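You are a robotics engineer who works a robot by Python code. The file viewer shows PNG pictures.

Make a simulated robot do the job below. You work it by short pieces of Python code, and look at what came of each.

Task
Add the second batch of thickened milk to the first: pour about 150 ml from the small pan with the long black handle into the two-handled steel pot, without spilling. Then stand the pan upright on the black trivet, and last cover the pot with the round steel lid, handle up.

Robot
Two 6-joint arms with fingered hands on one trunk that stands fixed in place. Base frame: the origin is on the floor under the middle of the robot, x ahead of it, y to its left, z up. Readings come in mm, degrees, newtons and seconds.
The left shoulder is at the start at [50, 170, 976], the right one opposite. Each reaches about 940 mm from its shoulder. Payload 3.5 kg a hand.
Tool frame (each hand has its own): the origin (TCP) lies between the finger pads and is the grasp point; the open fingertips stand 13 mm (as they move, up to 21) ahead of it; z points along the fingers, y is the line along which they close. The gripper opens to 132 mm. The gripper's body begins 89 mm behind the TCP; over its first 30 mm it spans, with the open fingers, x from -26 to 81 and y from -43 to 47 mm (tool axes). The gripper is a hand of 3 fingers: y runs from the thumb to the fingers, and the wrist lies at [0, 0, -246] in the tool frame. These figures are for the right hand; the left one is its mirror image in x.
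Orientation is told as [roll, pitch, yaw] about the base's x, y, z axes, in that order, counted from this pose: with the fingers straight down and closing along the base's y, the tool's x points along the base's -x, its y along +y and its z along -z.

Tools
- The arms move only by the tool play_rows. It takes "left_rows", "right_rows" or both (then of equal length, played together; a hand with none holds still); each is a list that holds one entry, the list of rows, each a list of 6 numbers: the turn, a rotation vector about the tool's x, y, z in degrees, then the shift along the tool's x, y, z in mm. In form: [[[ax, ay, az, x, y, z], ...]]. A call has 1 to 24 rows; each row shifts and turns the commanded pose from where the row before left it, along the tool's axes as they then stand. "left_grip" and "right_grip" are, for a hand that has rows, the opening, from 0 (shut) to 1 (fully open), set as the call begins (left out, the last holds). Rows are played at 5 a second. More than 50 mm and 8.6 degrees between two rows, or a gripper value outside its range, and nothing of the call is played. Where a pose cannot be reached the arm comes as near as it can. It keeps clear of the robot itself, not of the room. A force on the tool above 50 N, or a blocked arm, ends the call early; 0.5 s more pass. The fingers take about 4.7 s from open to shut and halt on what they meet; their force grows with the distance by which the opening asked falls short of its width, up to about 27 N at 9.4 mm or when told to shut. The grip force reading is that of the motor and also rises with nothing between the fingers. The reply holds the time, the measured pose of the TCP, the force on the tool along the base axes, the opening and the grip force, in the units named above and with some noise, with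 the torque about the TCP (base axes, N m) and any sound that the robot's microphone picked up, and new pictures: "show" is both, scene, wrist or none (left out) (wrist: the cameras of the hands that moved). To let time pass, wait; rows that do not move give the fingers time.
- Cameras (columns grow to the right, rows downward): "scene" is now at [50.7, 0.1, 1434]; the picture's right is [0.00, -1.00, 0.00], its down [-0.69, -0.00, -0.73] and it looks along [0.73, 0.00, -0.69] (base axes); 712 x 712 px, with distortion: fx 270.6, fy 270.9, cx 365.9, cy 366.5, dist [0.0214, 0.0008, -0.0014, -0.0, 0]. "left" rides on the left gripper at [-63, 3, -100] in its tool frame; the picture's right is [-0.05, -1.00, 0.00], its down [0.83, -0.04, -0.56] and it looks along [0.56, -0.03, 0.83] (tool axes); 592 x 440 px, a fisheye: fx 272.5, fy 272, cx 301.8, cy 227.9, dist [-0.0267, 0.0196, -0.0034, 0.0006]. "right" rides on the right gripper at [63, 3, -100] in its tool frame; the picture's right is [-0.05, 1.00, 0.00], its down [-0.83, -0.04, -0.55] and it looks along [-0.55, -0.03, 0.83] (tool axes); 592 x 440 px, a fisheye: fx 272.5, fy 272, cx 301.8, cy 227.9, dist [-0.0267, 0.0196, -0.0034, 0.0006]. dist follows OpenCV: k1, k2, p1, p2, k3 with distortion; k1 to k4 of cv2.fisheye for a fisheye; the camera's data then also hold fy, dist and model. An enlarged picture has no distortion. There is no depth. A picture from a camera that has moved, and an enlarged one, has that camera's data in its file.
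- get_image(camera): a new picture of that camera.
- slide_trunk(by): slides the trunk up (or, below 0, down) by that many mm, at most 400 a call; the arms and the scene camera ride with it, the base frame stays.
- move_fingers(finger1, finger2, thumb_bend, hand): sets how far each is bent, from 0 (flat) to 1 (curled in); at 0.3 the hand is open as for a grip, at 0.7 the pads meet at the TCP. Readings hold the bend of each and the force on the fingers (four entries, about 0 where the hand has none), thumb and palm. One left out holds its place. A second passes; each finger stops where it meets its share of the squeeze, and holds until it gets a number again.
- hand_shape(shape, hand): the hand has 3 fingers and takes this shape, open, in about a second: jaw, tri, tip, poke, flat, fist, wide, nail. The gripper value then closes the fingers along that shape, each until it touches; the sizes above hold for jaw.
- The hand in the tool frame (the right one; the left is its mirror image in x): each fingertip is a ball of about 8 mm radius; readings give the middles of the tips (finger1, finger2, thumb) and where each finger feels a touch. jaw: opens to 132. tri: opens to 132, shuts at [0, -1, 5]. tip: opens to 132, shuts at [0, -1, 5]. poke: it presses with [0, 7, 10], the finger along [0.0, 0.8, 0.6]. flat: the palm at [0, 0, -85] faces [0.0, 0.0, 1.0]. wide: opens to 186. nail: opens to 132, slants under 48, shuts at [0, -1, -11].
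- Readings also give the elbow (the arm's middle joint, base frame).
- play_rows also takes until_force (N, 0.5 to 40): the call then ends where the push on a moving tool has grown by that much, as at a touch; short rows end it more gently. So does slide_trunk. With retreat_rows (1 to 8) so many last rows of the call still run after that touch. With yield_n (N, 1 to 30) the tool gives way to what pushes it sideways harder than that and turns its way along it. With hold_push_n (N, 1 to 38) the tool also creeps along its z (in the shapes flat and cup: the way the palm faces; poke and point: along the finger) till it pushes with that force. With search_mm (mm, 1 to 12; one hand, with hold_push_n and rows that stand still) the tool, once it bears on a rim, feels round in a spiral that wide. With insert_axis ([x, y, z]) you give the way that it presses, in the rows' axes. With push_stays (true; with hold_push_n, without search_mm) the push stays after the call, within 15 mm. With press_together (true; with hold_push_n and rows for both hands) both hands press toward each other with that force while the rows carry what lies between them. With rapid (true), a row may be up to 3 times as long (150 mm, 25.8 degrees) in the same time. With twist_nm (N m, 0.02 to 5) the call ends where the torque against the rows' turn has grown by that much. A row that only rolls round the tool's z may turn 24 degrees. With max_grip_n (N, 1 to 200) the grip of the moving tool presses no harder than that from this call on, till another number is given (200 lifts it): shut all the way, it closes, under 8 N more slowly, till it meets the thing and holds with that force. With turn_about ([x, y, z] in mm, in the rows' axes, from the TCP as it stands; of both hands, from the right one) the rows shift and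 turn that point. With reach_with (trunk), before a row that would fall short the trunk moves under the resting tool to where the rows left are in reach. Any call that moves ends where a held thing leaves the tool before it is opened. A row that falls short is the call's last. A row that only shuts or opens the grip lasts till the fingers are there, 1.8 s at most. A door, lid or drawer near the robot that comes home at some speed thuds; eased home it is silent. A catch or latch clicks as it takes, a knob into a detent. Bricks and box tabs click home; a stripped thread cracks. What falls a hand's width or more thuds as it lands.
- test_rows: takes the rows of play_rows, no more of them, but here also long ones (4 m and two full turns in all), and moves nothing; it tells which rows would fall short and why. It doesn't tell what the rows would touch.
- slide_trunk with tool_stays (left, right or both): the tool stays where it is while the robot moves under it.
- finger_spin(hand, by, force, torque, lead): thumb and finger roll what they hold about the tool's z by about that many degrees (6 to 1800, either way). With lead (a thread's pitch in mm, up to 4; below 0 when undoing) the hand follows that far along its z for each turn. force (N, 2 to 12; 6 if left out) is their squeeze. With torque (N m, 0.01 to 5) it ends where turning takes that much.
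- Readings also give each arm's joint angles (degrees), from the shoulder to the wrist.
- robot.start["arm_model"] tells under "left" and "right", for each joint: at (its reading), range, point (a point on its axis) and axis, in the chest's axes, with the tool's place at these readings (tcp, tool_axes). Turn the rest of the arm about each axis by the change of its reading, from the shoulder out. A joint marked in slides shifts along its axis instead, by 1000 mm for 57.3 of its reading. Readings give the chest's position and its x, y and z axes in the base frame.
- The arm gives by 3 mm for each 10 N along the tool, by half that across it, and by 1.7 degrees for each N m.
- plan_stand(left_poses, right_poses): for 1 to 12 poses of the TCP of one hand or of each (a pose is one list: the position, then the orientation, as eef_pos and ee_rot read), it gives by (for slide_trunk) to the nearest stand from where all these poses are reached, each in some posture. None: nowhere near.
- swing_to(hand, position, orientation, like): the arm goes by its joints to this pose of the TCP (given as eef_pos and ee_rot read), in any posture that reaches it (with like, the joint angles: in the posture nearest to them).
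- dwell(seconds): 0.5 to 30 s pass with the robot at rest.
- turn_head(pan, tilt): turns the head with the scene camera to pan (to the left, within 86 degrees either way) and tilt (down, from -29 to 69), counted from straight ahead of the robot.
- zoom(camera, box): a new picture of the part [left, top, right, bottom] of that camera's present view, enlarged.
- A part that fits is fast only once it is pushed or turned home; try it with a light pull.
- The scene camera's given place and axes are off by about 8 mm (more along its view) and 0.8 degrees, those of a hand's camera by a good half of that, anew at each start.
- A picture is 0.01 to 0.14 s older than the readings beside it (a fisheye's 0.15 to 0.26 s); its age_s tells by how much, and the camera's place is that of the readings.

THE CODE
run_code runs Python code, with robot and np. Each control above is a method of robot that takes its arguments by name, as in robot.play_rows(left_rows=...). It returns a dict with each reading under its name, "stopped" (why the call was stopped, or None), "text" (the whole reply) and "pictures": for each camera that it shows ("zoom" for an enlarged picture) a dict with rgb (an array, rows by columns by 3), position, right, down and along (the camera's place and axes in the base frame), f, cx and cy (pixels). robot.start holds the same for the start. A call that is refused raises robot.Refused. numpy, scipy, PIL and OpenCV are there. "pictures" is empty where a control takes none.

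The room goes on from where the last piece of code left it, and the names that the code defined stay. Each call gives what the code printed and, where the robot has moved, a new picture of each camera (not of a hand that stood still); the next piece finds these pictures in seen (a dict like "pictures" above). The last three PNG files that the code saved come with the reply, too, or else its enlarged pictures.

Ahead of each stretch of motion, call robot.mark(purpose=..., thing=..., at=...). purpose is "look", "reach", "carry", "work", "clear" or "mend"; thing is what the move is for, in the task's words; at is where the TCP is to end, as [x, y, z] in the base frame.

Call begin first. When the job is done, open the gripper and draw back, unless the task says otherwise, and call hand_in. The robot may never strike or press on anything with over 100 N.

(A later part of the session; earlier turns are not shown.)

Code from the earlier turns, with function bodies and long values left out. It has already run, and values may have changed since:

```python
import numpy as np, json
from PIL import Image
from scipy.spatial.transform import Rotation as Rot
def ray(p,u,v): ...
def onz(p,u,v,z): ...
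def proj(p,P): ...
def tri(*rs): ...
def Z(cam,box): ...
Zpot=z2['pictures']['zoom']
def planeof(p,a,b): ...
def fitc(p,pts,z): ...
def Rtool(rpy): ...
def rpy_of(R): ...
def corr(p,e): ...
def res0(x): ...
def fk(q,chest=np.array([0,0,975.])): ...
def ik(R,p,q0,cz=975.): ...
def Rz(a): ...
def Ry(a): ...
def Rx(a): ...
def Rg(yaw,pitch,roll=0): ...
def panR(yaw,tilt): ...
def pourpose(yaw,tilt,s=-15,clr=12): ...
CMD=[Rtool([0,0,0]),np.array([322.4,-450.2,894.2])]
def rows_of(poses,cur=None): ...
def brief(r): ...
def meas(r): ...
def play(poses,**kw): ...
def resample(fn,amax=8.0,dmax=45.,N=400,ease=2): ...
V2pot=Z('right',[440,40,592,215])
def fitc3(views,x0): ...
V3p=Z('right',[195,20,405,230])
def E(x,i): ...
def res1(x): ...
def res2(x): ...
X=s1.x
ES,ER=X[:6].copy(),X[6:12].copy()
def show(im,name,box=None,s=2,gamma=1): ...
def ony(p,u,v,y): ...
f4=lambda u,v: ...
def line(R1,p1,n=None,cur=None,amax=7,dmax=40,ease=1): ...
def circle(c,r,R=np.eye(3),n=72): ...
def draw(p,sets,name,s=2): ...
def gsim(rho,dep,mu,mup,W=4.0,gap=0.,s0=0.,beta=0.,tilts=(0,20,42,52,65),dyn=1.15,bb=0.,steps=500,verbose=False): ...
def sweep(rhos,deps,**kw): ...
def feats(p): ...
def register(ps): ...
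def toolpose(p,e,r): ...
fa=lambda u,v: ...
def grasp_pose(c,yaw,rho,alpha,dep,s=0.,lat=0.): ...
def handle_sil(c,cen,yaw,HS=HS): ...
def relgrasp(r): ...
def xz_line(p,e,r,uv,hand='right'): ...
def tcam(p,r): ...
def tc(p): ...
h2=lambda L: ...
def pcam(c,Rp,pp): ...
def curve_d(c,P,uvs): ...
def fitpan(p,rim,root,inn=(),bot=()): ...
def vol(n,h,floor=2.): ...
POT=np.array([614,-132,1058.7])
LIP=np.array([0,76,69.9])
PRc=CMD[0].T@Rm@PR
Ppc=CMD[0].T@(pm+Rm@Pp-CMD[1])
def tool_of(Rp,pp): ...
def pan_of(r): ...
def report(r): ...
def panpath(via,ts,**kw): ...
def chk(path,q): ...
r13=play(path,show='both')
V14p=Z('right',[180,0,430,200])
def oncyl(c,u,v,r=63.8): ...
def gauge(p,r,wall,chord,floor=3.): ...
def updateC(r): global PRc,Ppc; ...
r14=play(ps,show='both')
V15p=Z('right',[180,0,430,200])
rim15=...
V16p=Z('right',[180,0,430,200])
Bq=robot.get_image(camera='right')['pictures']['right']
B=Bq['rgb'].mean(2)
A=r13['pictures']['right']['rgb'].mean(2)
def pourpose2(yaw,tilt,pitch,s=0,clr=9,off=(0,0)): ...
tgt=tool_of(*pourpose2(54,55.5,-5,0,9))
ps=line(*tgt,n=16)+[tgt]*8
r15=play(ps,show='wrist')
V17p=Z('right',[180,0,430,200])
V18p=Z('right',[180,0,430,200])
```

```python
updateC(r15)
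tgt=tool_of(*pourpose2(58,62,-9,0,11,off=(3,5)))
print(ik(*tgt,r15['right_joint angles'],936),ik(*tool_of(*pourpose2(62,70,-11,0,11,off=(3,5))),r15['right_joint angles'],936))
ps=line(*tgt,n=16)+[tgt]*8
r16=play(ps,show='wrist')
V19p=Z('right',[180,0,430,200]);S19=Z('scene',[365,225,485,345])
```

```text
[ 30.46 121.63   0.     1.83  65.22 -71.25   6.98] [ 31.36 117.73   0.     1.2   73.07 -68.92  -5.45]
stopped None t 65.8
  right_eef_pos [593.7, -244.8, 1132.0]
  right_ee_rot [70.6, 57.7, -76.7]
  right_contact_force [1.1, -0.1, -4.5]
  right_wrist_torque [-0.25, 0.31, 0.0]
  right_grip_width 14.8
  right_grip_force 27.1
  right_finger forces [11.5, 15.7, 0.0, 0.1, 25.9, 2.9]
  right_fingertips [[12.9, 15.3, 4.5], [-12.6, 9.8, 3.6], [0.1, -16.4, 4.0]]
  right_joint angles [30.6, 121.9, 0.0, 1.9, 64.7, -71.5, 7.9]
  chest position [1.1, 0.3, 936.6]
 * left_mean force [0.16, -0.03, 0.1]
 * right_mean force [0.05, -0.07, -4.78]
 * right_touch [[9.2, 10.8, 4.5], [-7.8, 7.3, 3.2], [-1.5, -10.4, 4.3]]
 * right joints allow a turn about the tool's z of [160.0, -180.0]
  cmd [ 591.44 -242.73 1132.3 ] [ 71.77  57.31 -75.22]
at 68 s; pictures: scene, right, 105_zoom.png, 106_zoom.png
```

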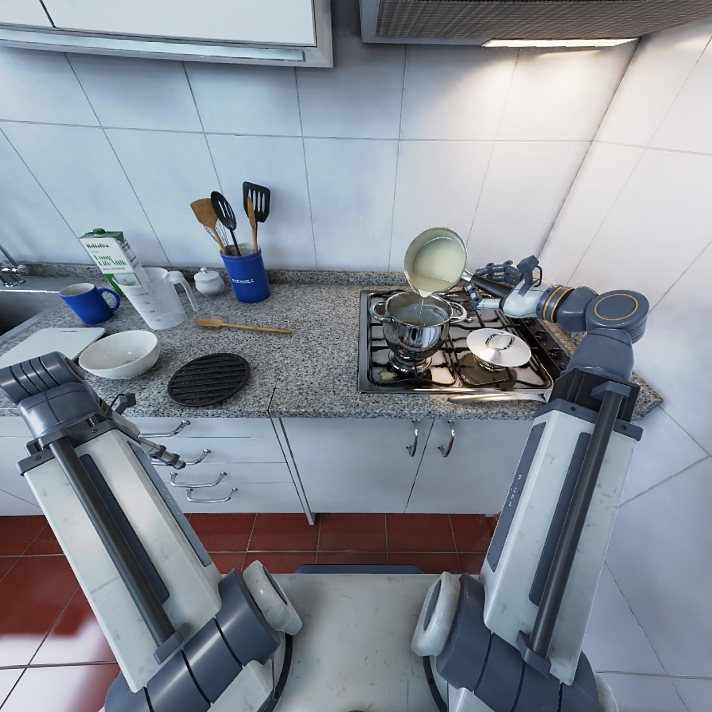

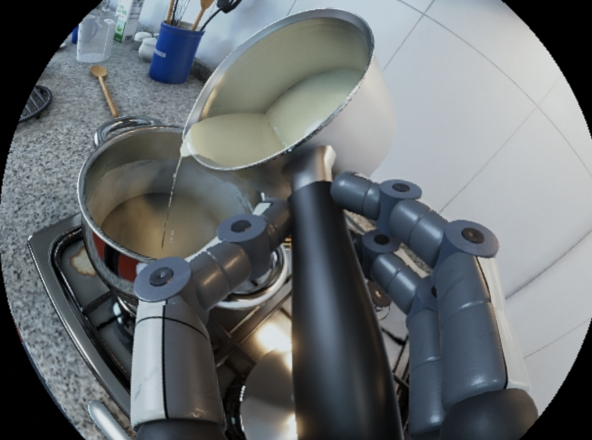

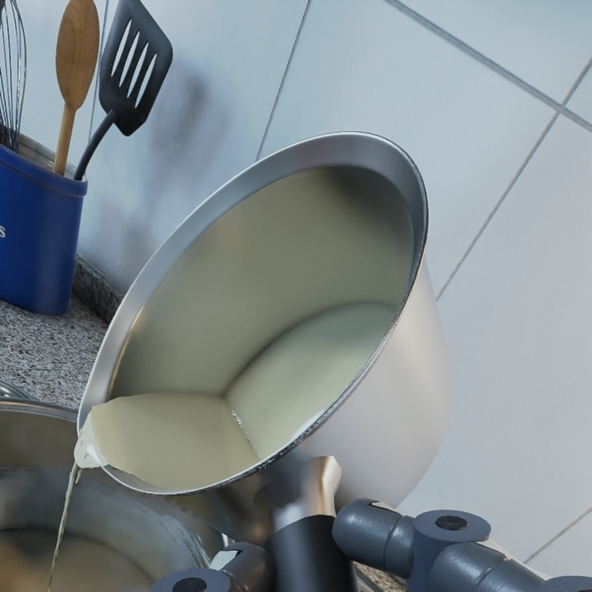

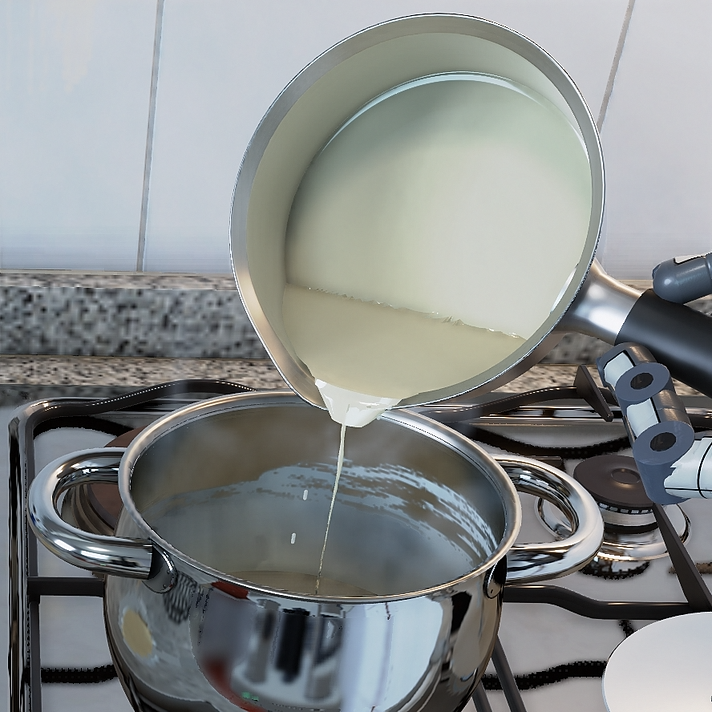

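```python
r17=robot.dwell(seconds=7);brief(r17)
V20p=Z('right',[180,0,430,200])
PR,Pp=fitpan(V19p,[(u-1.7,v+.3) for u,v in rim15],(296,521));report(r16)
gauge(V19p,r16,[(115,398),(150,393),(185,392),(210,394)],[(225,400),(259,461)])
show(V20p['rgb'],'a.png',[40,280,400,592],3)
```

```text
stopped None t 79.7
  right_eef_pos [593.7, -244.8, 1132.0]
  right_ee_rot [70.6, 57.7, -76.6]
  right_contact_force [-0.6, 0.1, -5.2]
  right_wrist_torque [-0.27, 0.28, 0.02]
  right_grip_width 14.8
  right_grip_force 27.5
  right_finger forces [11.5, 15.6, 0.0, 0.0, 25.8, 2.8]
  right_fingertips [[12.9, 15.3, 4.5], [-12.6, 9.8, 3.6], [0.1, -16.4, 4.0]]
  right_joint angles [30.6, 121.9, 0.0, 1.9, 64.7, -71.5, 7.9]
  chest position [1.0, 0.3, 936.6]
 * left_mean force [-0.05, 0.01, 0.1]
 * right_mean force [-0.02, -0.04, -4.5]
 * right_touch [[8.4, 10.9, 4.8], [-7.5, 7.6, 2.4], [-1.2, -10.8, 3.9]]
pan in hand [-2.91 -0.97  7.55  1.56  5.09  1.73] [-0.  -0.7  0.2  0.6 -0.3 -0.1  0.1 -0.4 -0.5  0.3  1.4  0.1 -1.6 -0.4  0.5 -0.5 -0.9]
pan rpy [-61.78  -8.75  57.62] lip [ 617.4  -127.35 1092.43] lowest 1068.5 bottom [ 697.   -183.94 1125.95]
[[16.3  61.68 61.73]
 [30.75 55.9  44.72]
 [42.08 47.95 26.46]
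 [48.51 41.44 12.18]
 [49.23 37.94  3.  ]
 [-2.93 29.52  3.  ]] [-22.39 -23.1  -23.   -23.02 -24.15 -24.75] vol 83.8 lip head 10.5
at 81 s; pictures: scene, a.png
```

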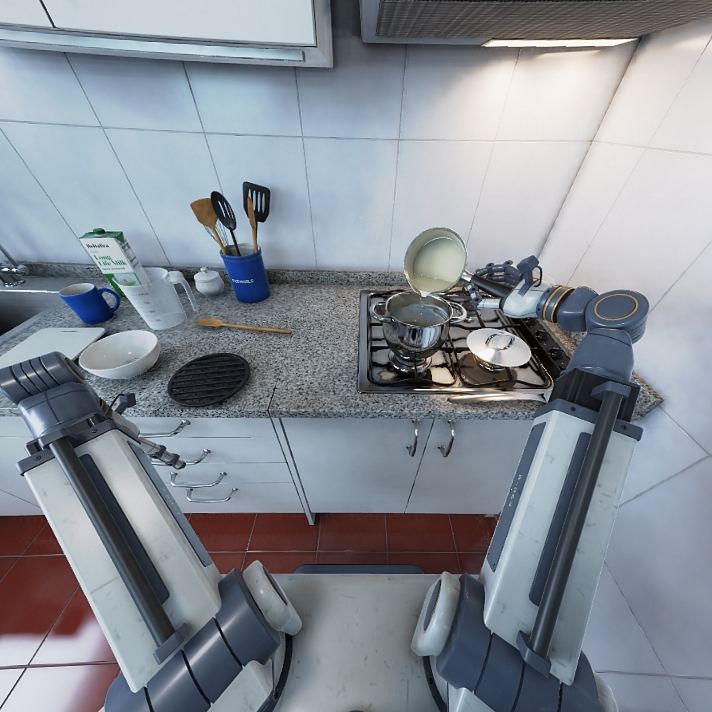

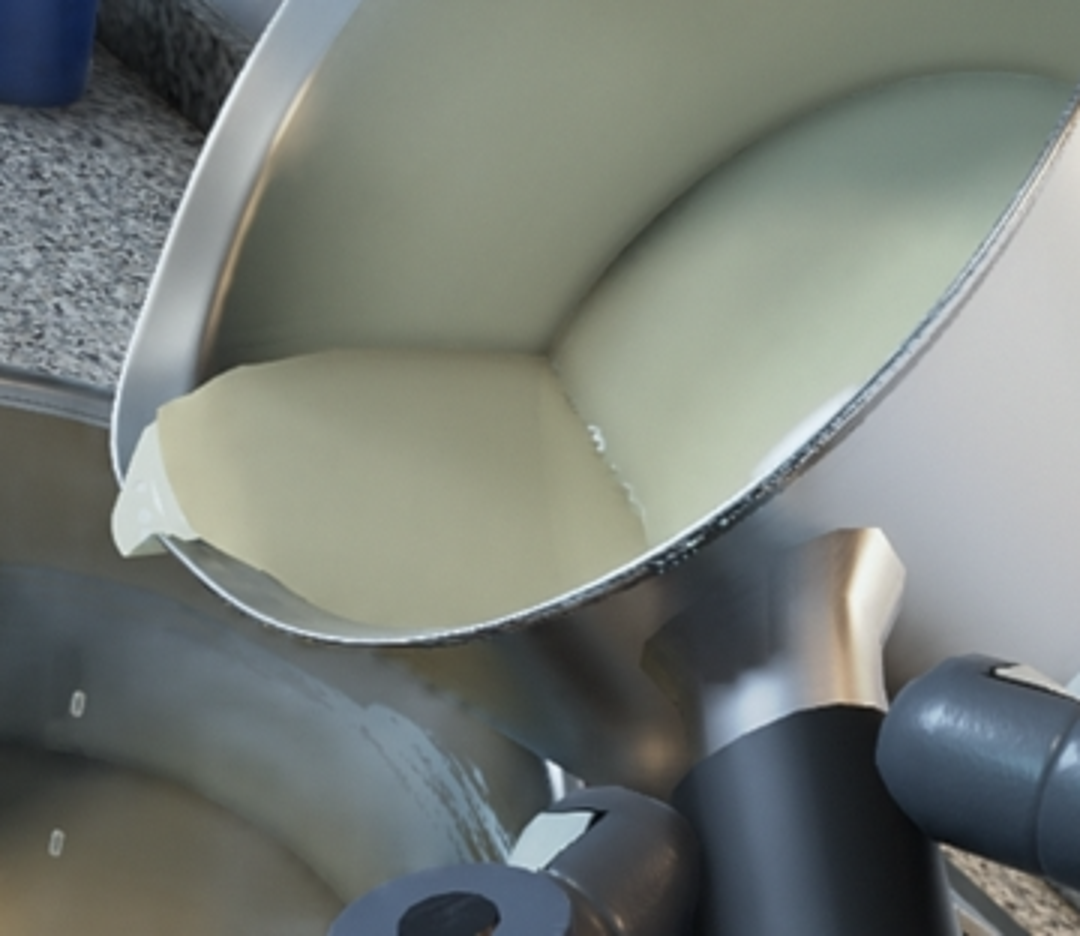

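```python
f3=lambda L:[(40+(u+.5)/3-.5,280+(v+.5)/3-.5) for u,v in L]
gauge(V20p,r17,f3([(240,367),(330,349),(420,349),(500,351)]),f3([(552,366),(648,540)]))
updateC(r17)
tgt=tool_of(*pourpose2(60,67.8,-10,0,13,off=(3,5)))
ps=line(*tgt,n=14)+[tgt]*10
r18=play(ps,show='wrist')
V21p=Z('right',[180,0,430,200]);S21=Z('scene',[365,225,485,345])
show(V21p['rgb'],'a.png',[40,280,400,592],3);Image.fromarray(S21['rgb']).save('b.png')
```

```text
[[16.11 61.73 59.22]
 [29.46 56.59 44.49]
 [39.18 50.35 28.49]
 [46.8  43.37 13.48]
 [48.77 39.01  3.  ]
 [-0.94 31.02  3.  ]] [-23.64 -24.01 -24.57 -24.35 -25.15 -25.76] vol 75.1 lip head 9.1
stopped None t 85.8
  right_eef_pos [592.6, -243.0, 1128.8]
  right_ee_rot [79.1, 54.0, -68.1]
  right_contact_force [0.3, 1.0, -4.1]
  right_wrist_torque [-0.18, 0.28, -0.01]
  right_grip_width 14.9
  right_grip_force 27.6
  right_finger forces [11.7, 15.5, 0.1, 0.0, 26.2, 2.5]
  right_fingertips [[12.9, 15.3, 4.5], [-12.6, 9.8, 3.6], [0.1, -16.4, 4.0]]
  right_joint angles [31.1, 119.8, 0.0, 1.4, 69.4, -69.4, -0.3]
  chest position [1.0, 0.3, 936.6]
 * left_mean force [-0.17, -0.09, 0.09]
 * right_mean force [-0.12, -0.11, -4.5]
 * right_touch [[7.8, 11.1, 5.7], [-8.0, 7.2, 2.7], [-0.7, -10.5, 4.2]]
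 * right joints allow a turn about the tool's z of [170.0, -170.0]
  cmd [ 589.8  -241.6  1129.98] [ 80.19  53.55 -66.99]
at 88 s; pictures: scene, right, a.png, b.png
```

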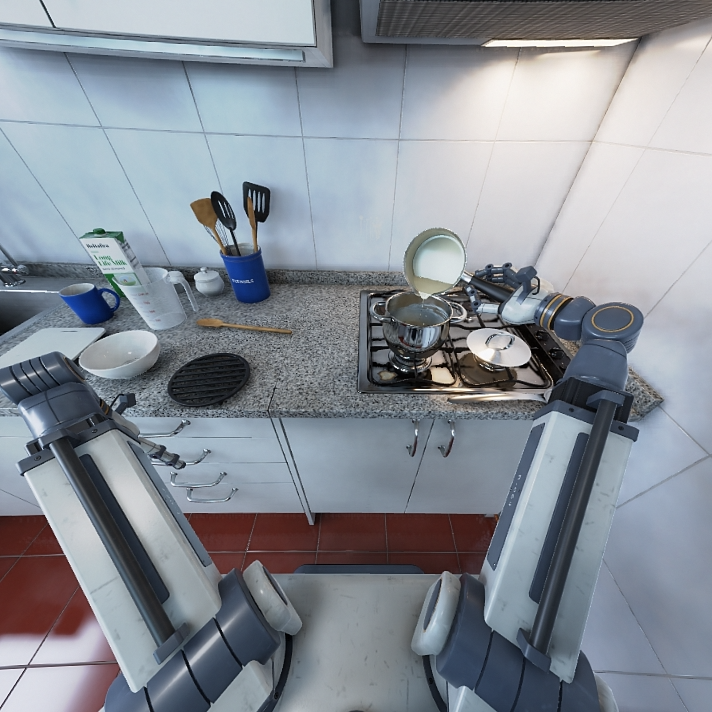

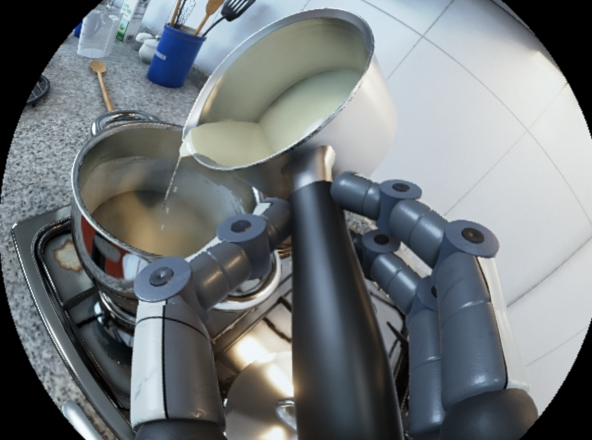

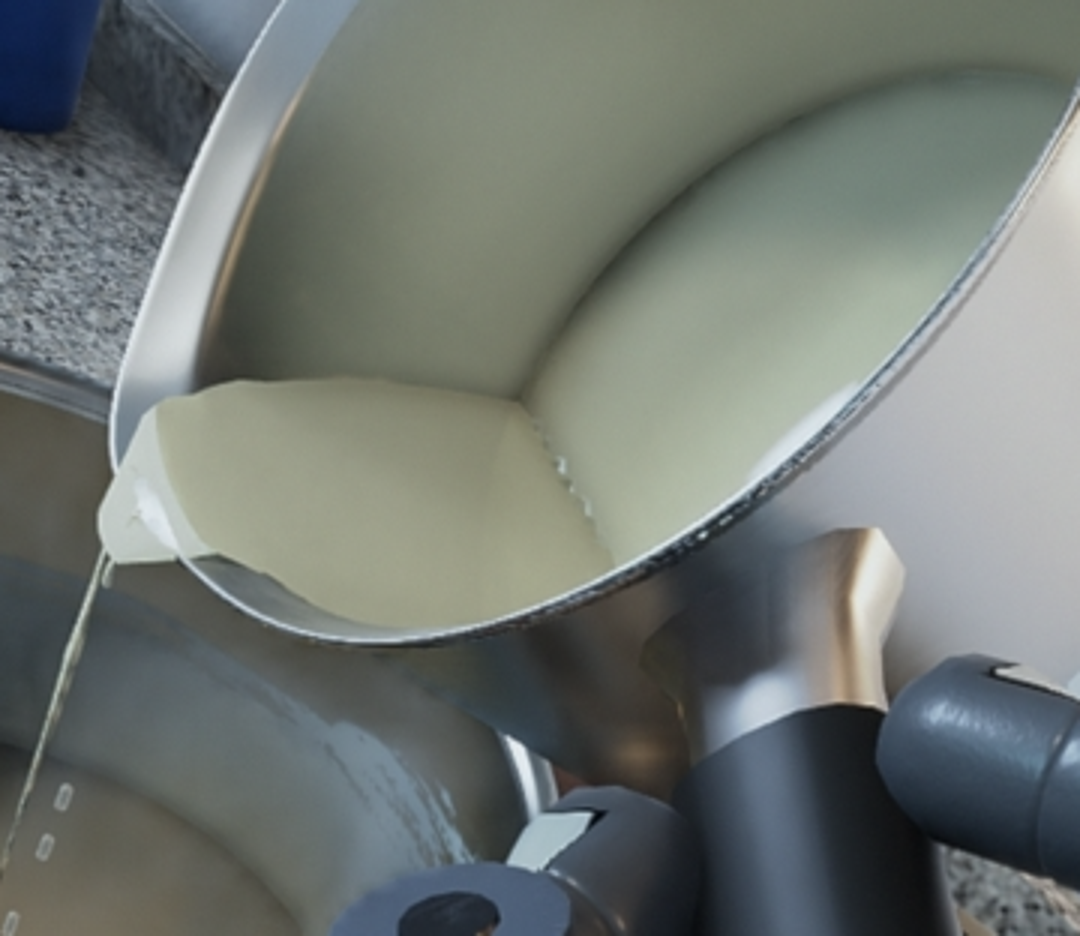

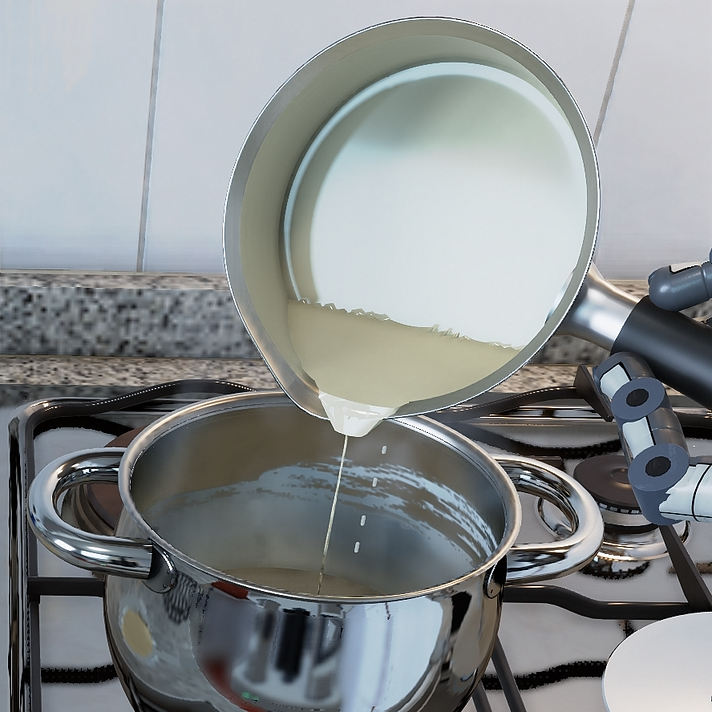

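```python
r19=robot.dwell(seconds=8);brief(r19)
V22p=Z('right',[180,0,430,200])
gauge(V21p,r18,f3([(240,381),(330,378),(420,388),(490,398)]),f3([(528,412),(614,562)]));report(r19)
show(V22p['rgb'],'a.png',[40,280,400,592],3)
```

```text
stopped None t 100.8
  right_eef_pos [592.6, -243.0, 1128.8]
  right_ee_rot [79.1, 54.0, -68.1]
  right_contact_force [0.1, 0.6, -4.2]
  right_wrist_torque [-0.25, 0.29, 0.03]
  right_grip_width 14.5
  right_grip_force 26.8
  right_finger forces [12.3, 15.0, 0.1, 0.1, 26.0, 2.6]
  right_fingertips [[12.9, 15.3, 4.5], [-12.6, 9.8, 3.6], [0.1, -16.4, 4.0]]
  right_joint angles [31.1, 119.8, 0.0, 1.4, 69.4, -69.4, -0.3]
  chest position [1.0, 0.3, 936.6]
 * left_mean force [-0.07, 0.06, -0.02]
 * right_mean force [-0.05, 0.0, -4.35]
 * right_touch [[9.0, 9.7, 5.4], [-7.5, 7.0, 2.9], [-1.0, -11.3, 4.0]]
[[13.79 62.29 59.02]
 [25.43 58.51 43.32]
 [34.52 53.65 25.99]
 [40.98 48.9  11.34]
 [42.41 46.36  3.  ]
 [-0.88 38.16  3.  ]] [-32.45 -32.85 -33.31 -33.33 -33.87 -33.84] vol 52.7 lip head 9.9
pan rpy [-67.78  -9.9   60.15] lip [ 617.12 -126.36 1087.37] lowest 1070.3 bottom [ 694.41 -179.42 1130.64]
at 101 s; pictures: scene, a.png
```

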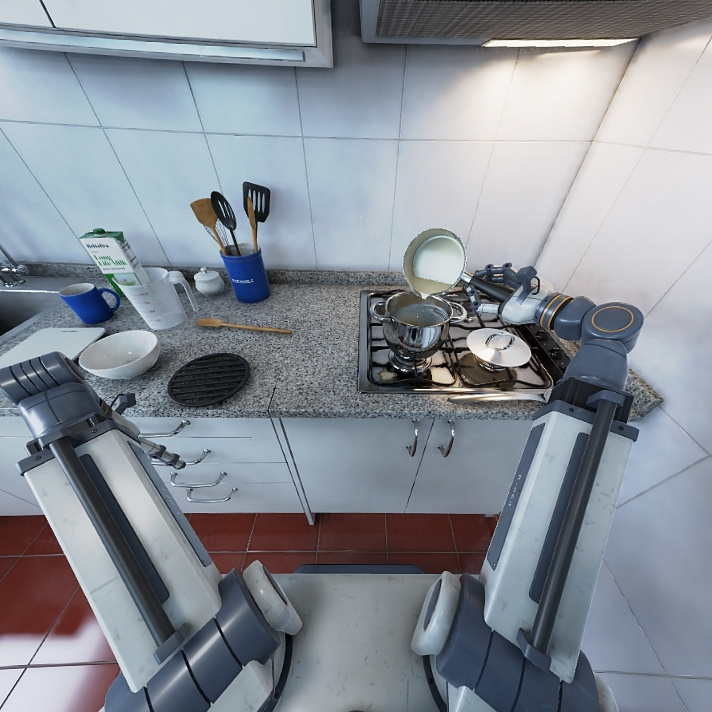

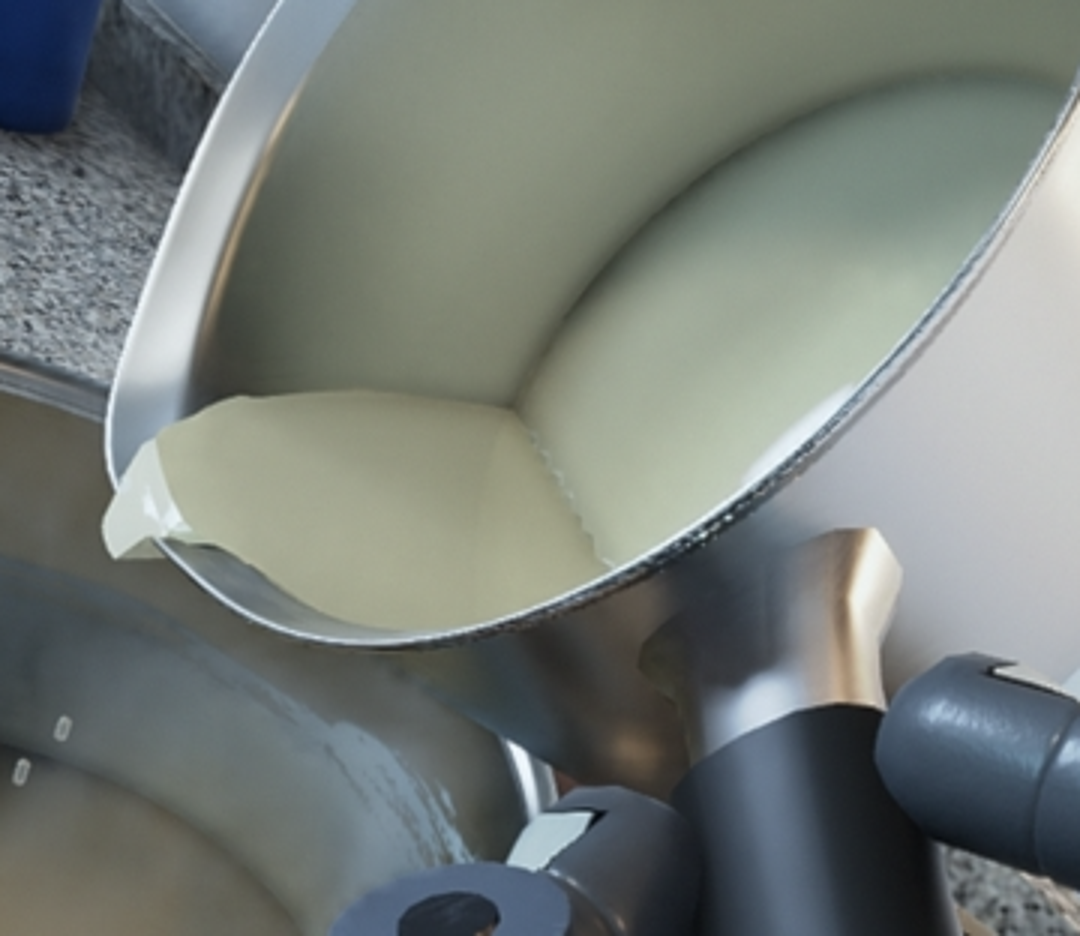

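```python
def fn(t): return tool_of(*pourpose2(60-12*t,67.8*(1-t),-10*(1-t),-5*t,13+14*t,off=(3*(1-t),5*(1-t))))
ps=resample(fn,amax=5,dmax=25,ease=3);print(len(ps));chk(ps[::4]+ps[-1:],r19['right_joint angles'])
ps=(ps+[ps[-1]]*8)[:24]
r20=play(ps,show='wrist');report(r20)
V23p=Z('right',[180,0,430,200]);S23=Z('scene',[365,235,495,365])
```

```text
17
[ 695. -181. 1132.] [-67. -10.  60.] low 1071.0 [ 30.9 120.    0.    1.5  69.2 -69.7   0.4]
[ 702. -186. 1126.] [-51.  -7.  57.] low 1074.0 [ 30.6 124.    0.    4.1  61.9 -78.4  18.8]
[ 700. -190. 1113.] [-31.  -5.  54.] low 1079.0 [ 30.3 126.    0.    7.1  57.7 -88.9  37.8]
[ 687. -189. 1097.] [-12.  -2.  50.] low 1083.0 [ 30.5 126.    0.    9.3  57.3 -97.9  55. ]
[ 674. -186. 1086.] [-0. -0. 48.] low 1086.0 [  30.8  125.1    0.    10.2   58.5 -102.6   65.5]
[ 674. -186. 1086.] [-0. -0. 48.] low 1086.0 [  30.8  125.1    0.    10.2   58.5 -102.6   65.5]
stopped None t 105.7
  right_eef_pos [600.1, -260.0, 1145.4]
  right_ee_rot [-39.6, 45.2, -177.5]
  right_contact_force [0.1, 0.4, -3.5]
  right_wrist_torque [-0.24, 0.21, 0.0]
  right_grip_width 14.3
  right_grip_force 26.8
  right_finger forces [14.8, 16.3, 0.0, 0.1, 22.5, 3.5]
  right_fingertips [[12.9, 15.3, 4.5], [-12.5, 9.5, 5.2], [0.1, -16.4, 4.0]]
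  right_joint angles [30.9, 124.9, 0.0, 10.3, 58.8, -102.9, 65.6]
  chest position [1.1, 0.3, 936.6]
 * left_mean force [-0.11, 0.23, -0.2]
 * right_mean force [-0.17, -0.28, -4.27]
 * right_touch [[9.4, 11.5, 6.1], [-7.9, 7.0, 4.1], [-1.6, -10.2, 3.7]]
 * right joints allow a turn about the tool's z of [100.0, -230.0]
  cmd [ 599.05 -258.45 1147.11] [ -39.12   45.66 -177.29]
pan rpy [-0.08 -0.44 48.2 ] lip [ 617.73 -135.63 1157.35] lowest 1087.1 bottom [ 674.82 -185.95 1087.56]
at 106 s; pictures: scene, right, 119_zoom.png, 120_zoom.png
```

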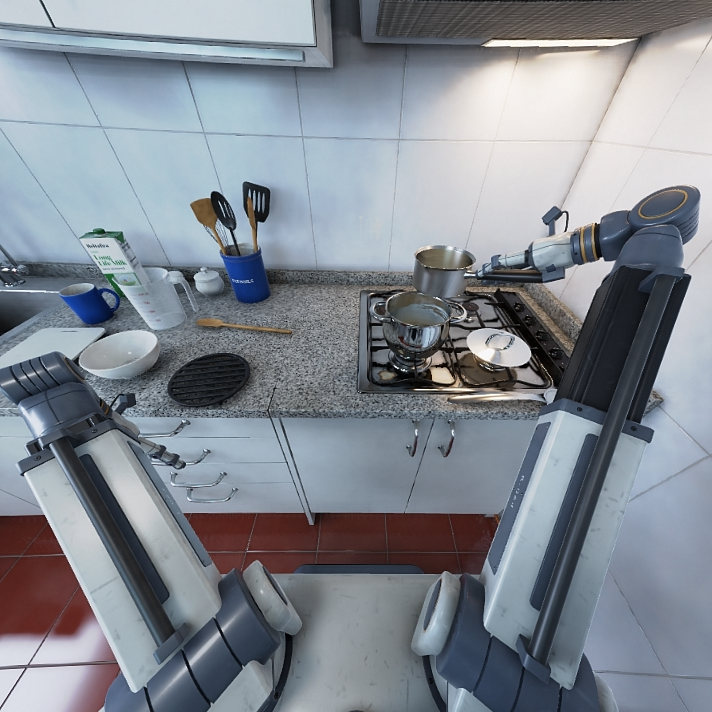

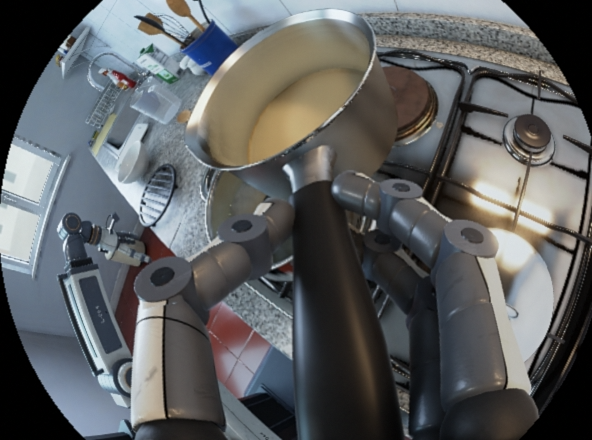

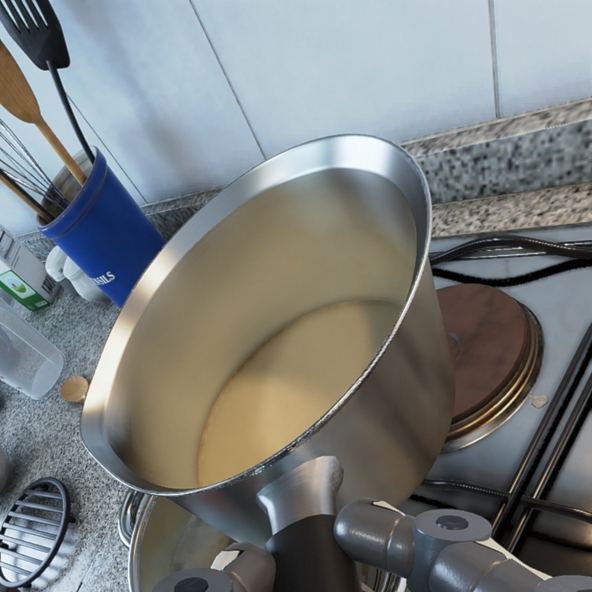

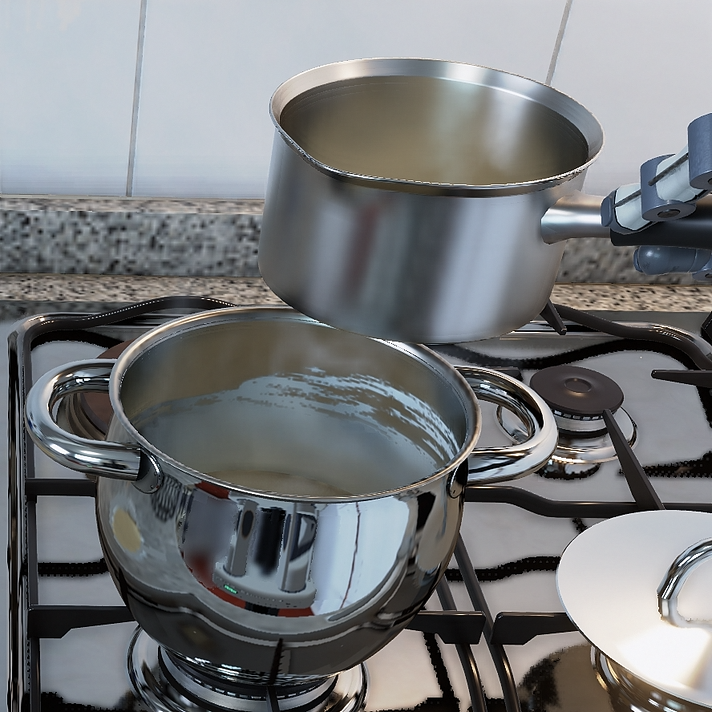

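```python
rim23=[(195,214),(240,177),(295,147),(352,134),(398,145),(424,174),(432,215),(424,265),(404,315),(373,366),(332,415),(287,451),(237,478),(177,496),(142,492)]
PR,Pp=fitpan(V23p,rim23,(297,521));report(r20)
gauge(V23p,r20,[(197,470),(205,420),(228,377),(265,338),(310,310),(355,299),(395,304)],[])
st_pt=onz(corr(V23p,ER),540,402,908);print(st_pt,proj(corr(V2pot,E(X,2)),st_pt),proj(corr(V14p,ER),st_pt),proj(corr(V3p,ER),st_pt),proj(corr(Zpot,ES),st_pt),proj(corr(r13['pictures']['right'],ER),st_pt))
c=pcam(tc(V23p),PR,Pp)
draw(c,[(circle([0,0,69.9],69.6),(255,0,0)),(circle([0,0,7],63.8),(0,0,255)),(circle([0,0,1.5],64.8),(0,255,0))],'a.png')
Rp,pp=pan_of(r20);cs=pcam(corr(S23,ES),Rp,pp)
draw(cs,[(circle([0,0,69.9],69.6),(255,0,0)),(circle([0,0,1],64.8),(0,255,0))],'b.png')
V23l=Z('right',[430,200,592,400]);Image.fromarray(V23l['rgb']).save('c.png')
```

```text
pan in hand [-3.05 -0.53  7.13  0.92  3.95  0.82] [ 0.1  0.  -0.2 -0.1  0.   0.4 -0.  -0.7 -0.6  0.1  1.5  0.2 -1.6  0.3 -0.  -0.3 -0.6]
pan rpy [-0.2   0.02 47.79] lip [ 618.58 -135.96 1156.24] lowest 1086.4 bottom [ 675.04 -187.2  1086.61]
[[  9.7   63.06  10.61]
 [ 37.99  51.25  10.63]
 [ 55.71  31.09  10.4 ]
 [ 63.65   4.36   9.93]
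 [ 59.75 -22.38   9.7 ]
 [ 47.06 -43.08   8.77]
 [ 29.45 -56.59   7.54]] [10.39 10.44 10.27  9.9   9.76  8.91  7.73] vol 88.2 lip head -59.7
[ 823.13 -230.72  908.  ] [[270.41 389.23]] [[406.72 499.25]] [[935.38  82.38]] [[443.65 262.58]] [[375.43 172.59]]
at 106 s; pictures: a.png, b.png, c.png
```

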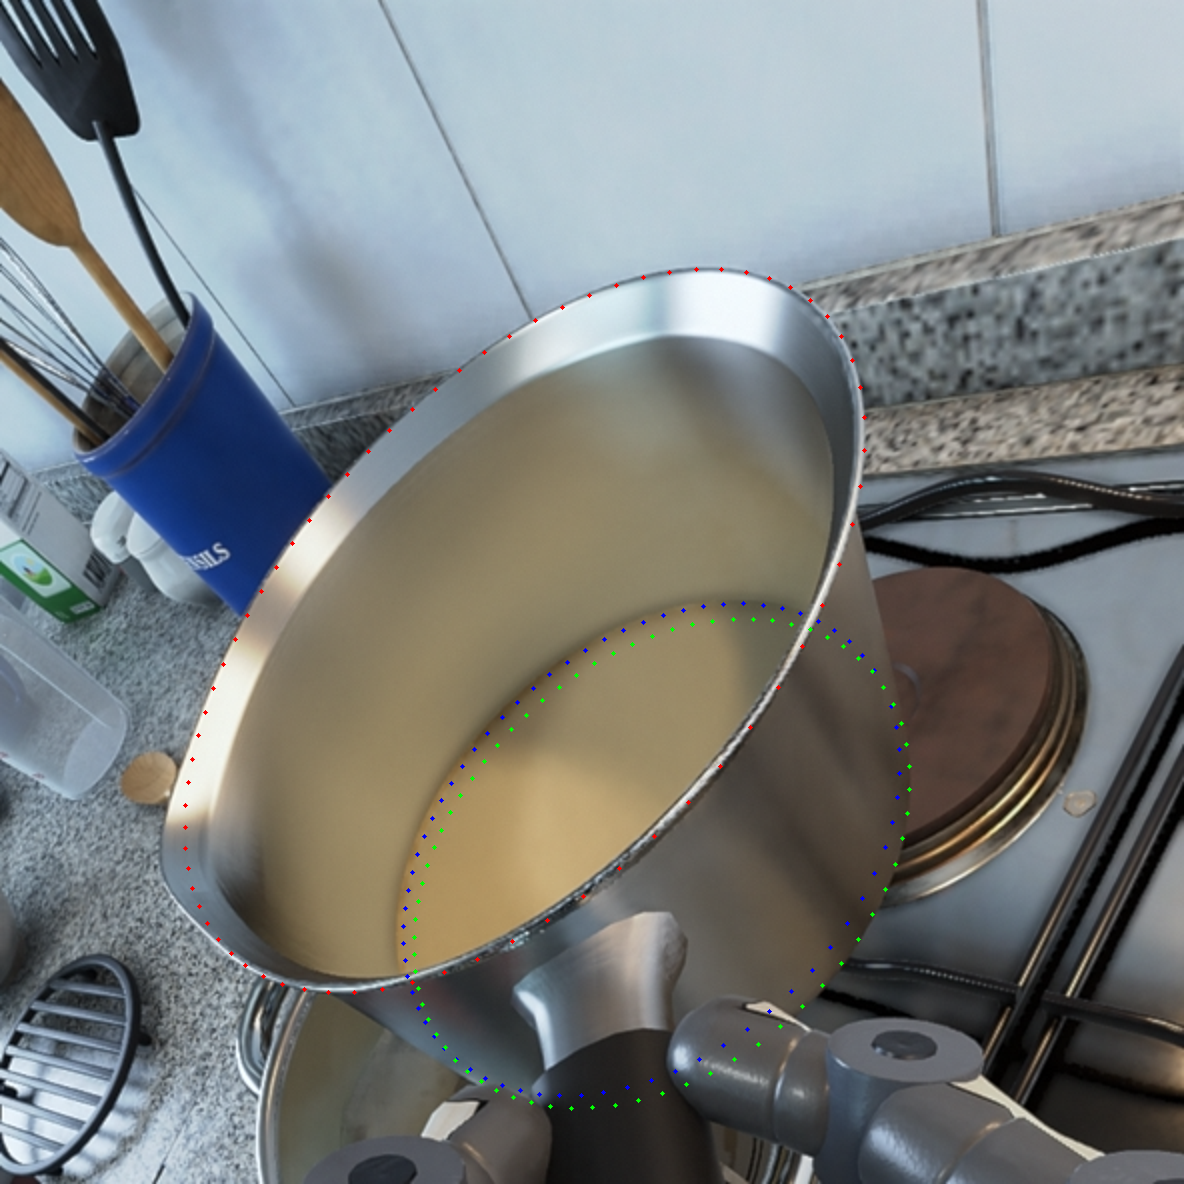

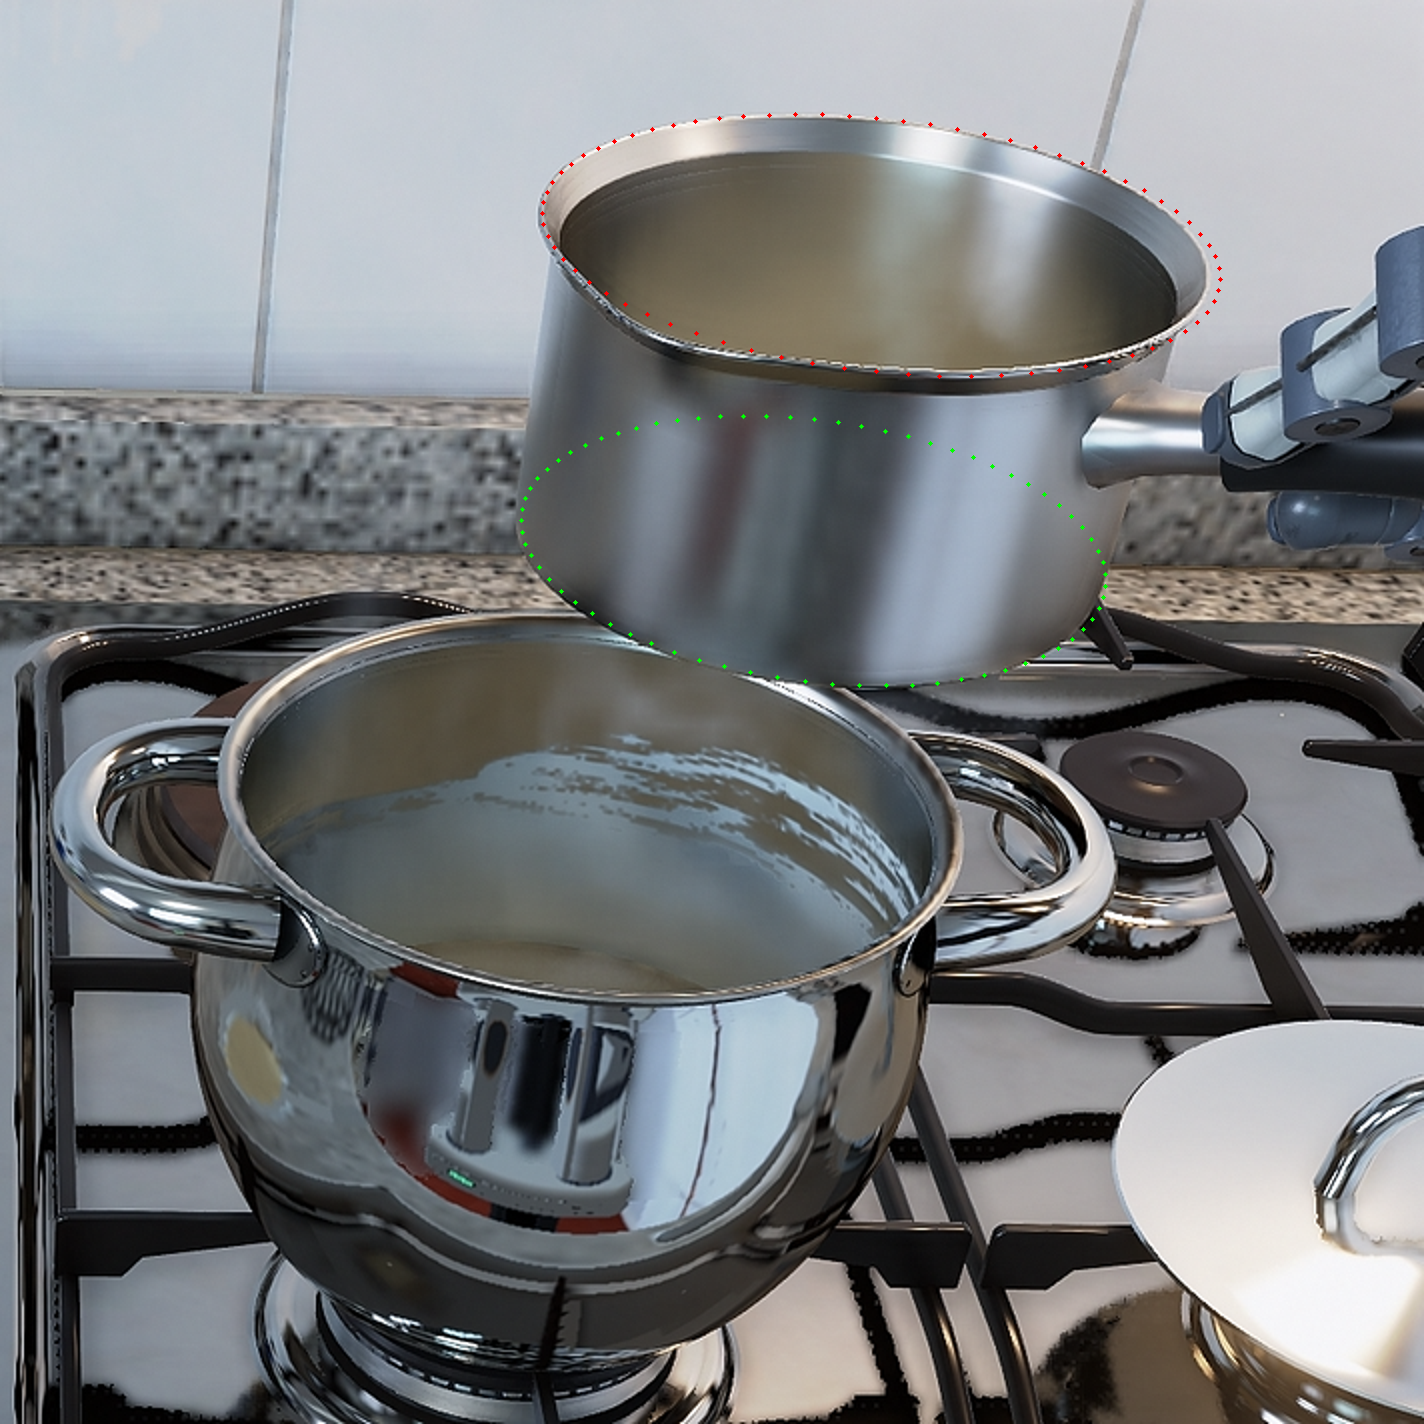

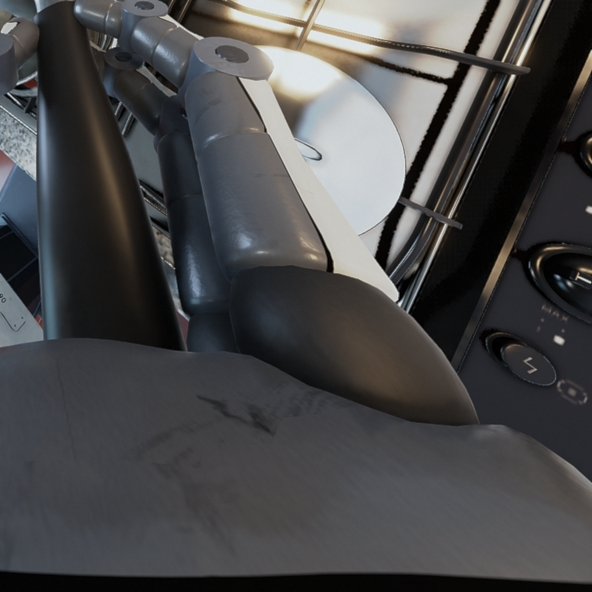

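```python
updateC(r20);TRV=np.array([510.5,366,923.])
Rp0,pp0=CMD[0]@PRc,CMD[1]+CMD[0]@Ppc;e0=Rot.from_matrix(Rp0).as_euler('xyz',degrees=True)
via=np.array([[*pp0,*e0],[640,-10,1090,0,0,48],[590,170,1072,0,0,48],[530,325,1000,0,0,48],[*TRV[:2],TRV[2]+14,0,0,48]])
path=panpath(via,[0,.29,.58,.86,1],amax=5.5,dmax=33,ease=3);print(len(path));chk(path,r20['right_joint angles'])
print(robot.test_rows(right_rows=[rows_of(path[:23]+[(path[-1][0],path[-1][1]-[0,0,20])])])['text'])
```

```text
23
[ 674. -179. 1087.] [-0.  0. 48.] low 1087.0 [  30.1  125.4    0.    10.    58.3 -102.3   66.1]
[ 671. -164. 1088.] [-0.  0. 48.] low 1088.0 [  28.6  126.     0.     9.5   57.7 -101.6   67.3]
[ 667. -141. 1089.] [-0.  0. 48.] low 1089.0 [  26.3  126.9    0.     8.9   56.7 -100.6   69.1]
[ 661. -109. 1089.] [-0.  0. 48.] low 1089.0 [ 23.1 128.1   0.    8.1  55.2 -99.2  71.6]
[ 655.  -79. 1090.] [-0.  0. 48.] low 1090.0 [ 19.6 129.2   0.    7.4  53.4 -97.6  74.1]
[ 648.  -48. 1090.] [-0.  0. 48.] low 1090.0 [ 15.8 130.2   0.    6.7  51.3 -96.   76.7]
[ 642.  -17. 1090.] [-0.  0. 48.] low 1090.0 [ 11.8 131.2   0.    6.1  49.  -94.3  79.4]
[ 634.   14. 1090.] [-0.  0. 48.] low 1090.0 [  7.6 132.1   0.    5.6  46.3 -92.6  82.2]
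[ 627.   44. 1088.] [-0.  0. 48.] low 1088.0 [  3.1 132.7   0.    5.1  43.4 -90.7  85. ]
[ 619.   74. 1085.] [-0.  0. 48.] low 1085.0 [ -1.6 133.2   0.    4.6  40.2 -88.7  87.9]
[ 610.  105. 1082.] [-0.  0. 48.] low 1082.0 [ -6.5 133.4   0.    4.2  36.7 -86.7  90.8]
[ 601.  134. 1078.] [-0.  0. 48.] low 1078.0 [-11.4 133.4   0.    3.9  33.1 -84.6  93.7]
[ 592.  164. 1073.] [-0.  0. 48.] low 1073.0 [-16.5 133.1   0.    3.6  29.3 -82.5  96.8]
[ 582.  193. 1067.] [-0.  0. 48.] low 1067.0 [-21.5 132.6   0.    3.4  25.4 -80.3  99.8]
[ 572.  222. 1058.] [-0.  0. 48.] low 1058.0 [-26.4 131.6   0.    3.1  21.6 -78.  102.8]
[ 561.  249. 1047.] [-0.  0. 48.] low 1047.0 [-31.  130.3   0.    2.9  17.9 -75.6 105.7]
[ 551.  276. 1034.] [-0.  0. 48.] low 1034.0 [-35.5 128.6   0.    2.7  14.2 -73.  108.7]
[ 540.  301. 1018.] [-0.  0. 48.] low 1018.0 [-39.6 126.6   0.    2.5  10.8 -70.3 111.6]
[ 530.  325. 1000.] [-0.  0. 48.] low 1000.0 [-43.3 124.1   0.    2.2   7.6 -67.4 114.4]
[521. 344. 977.] [-0.  0. 48.] low 977.0 [-46.4 121.2   0.    1.9   5.  -64.2 116.8]
[516. 356. 958.] [-0.  0. 48.] low 958.0 [-48.2 118.8   0.    1.6   3.4 -61.7 118.3]
[512. 363. 944.] [-0.  0. 48.] low 944.0 [-49.2 117.    0.    1.3   2.5 -59.9 119.3]
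[510. 366. 937.] [-0.  0. 48.] low 937.0 [-49.6 116.1   0.    1.2   2.1 -59.  119.7]
every row is in reach
right fingertips at the last pose, as now bent (base frame): [[455.0, 285.0, 978.0], [436.0, 288.0, 963.0], [430.0, 307.0, 985.0]]
at 106 s; pictures: scene
```

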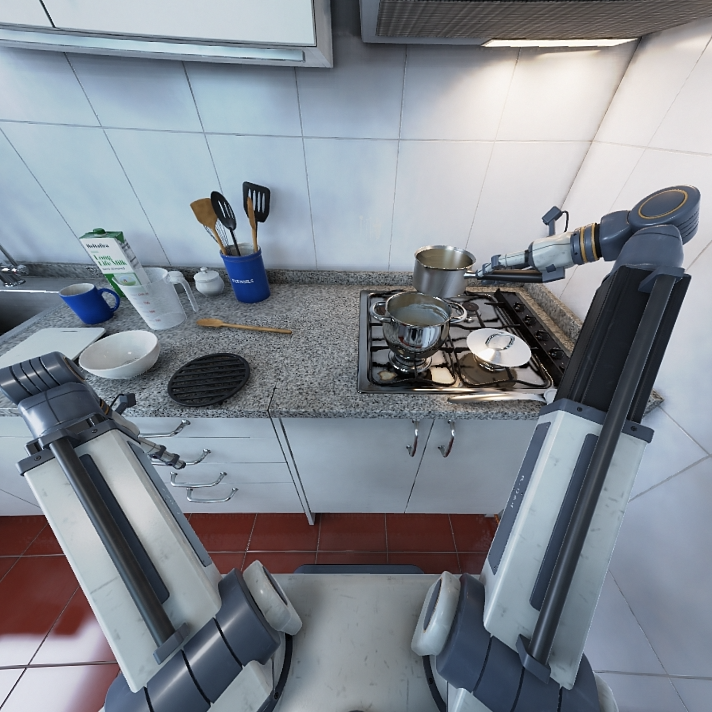

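```python
via[:,5]=[e0[2],52,60,67,68]
path=panpath(via,[0,.29,.58,.86,1],amax=5.5,dmax=33,ease=3);print(len(path));chk(path[::4]+path[-1:],r20['right_joint angles'])
robot.mark(purpose='carry',thing='small pan onto the black trivet',at=[float(v) for v in (path[-1][1]-[0,0,14]).round()])
r21=play((path+[path[-1]]*2)[:24],show='both');report(r21)
V24p=Z('right',[180,0,430,200]);S24=Z('scene',[150,310,270,430])
```

```text
22
[ 674. -179. 1087.] [-0.  0. 48.] low 1087.0 [  30.1  125.4    0.    10.    58.3 -102.4   66.1]
[ 654.  -75. 1090.] [-0.  0. 50.] low 1090.0 [ 19.7 128.6   0.    7.8  54.6 -98.7  72.6]
[ 624.   55. 1087.] [-0. -0. 55.] low 1087.0 [  4.4 130.8   0.    6.1  48.4 -93.6  79.5]
[ 585.  184. 1069.] [-0. -0. 61.] low 1069.0 [-11.7 129.5   0.    5.3  42.  -87.2  84. ]
[ 541.  299. 1020.] [-0. -0. 66.] low 1020.0 [-26.3 123.9   0.    4.4  36.2 -78.2  86.2]
[512. 363. 944.] [-0. -0. 68.] low 944.0 [-34.8 115.3   0.    3.   33.  -67.9  86. ]
[510. 366. 937.] [-0. -0. 68.] low 937.0 [-35.2 114.5   0.    2.8  32.9 -67.   85.9]
stopped None t 111.3
  right_eef_pos [464.8, 270.0, 997.0]
  right_ee_rot [-39.6, 45.3, -157.5]
  right_contact_force [0.2, 0.9, -4.4]
  right_wrist_torque [-0.3, 0.13, -0.01]
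  right_grip_width 13.2
  right_grip_force 27.0
  right_finger forces [14.7, 16.1, 0.0, 0.1, 22.2, 3.7]
  right_fingertips [[12.9, 15.3, 4.5], [-12.5, 9.5, 5.2], [0.1, -15.6, 4.2]]
  right_joint angles [-34.8, 114.7, 0.0, 2.9, 33.2, -67.4, 85.9]
  chest position [1.3, 0.5, 937.2]
 * left_mean force [0.04, 0.14, 0.05]
 * right_mean force [-0.15, 0.08, -4.5]
 * right_touch [[8.0, 11.1, 6.0], [-7.6, 7.4, 4.1], [-1.2, -9.4, 5.7]]
 * right joints allow a turn about the tool's z of [80.0, -250.0]
  cmd [464.   272.79 997.5 ] [ -39.34   45.53 -157.23]
pan rpy [-0.27 -0.05 67.79] lip [ 439.72  392.87 1007.88] lowest 938.0 bottom [510.41 364.08 938.34]
at 111 s; pictures: scene, right, 126_zoom.png, 127_zoom.png
```

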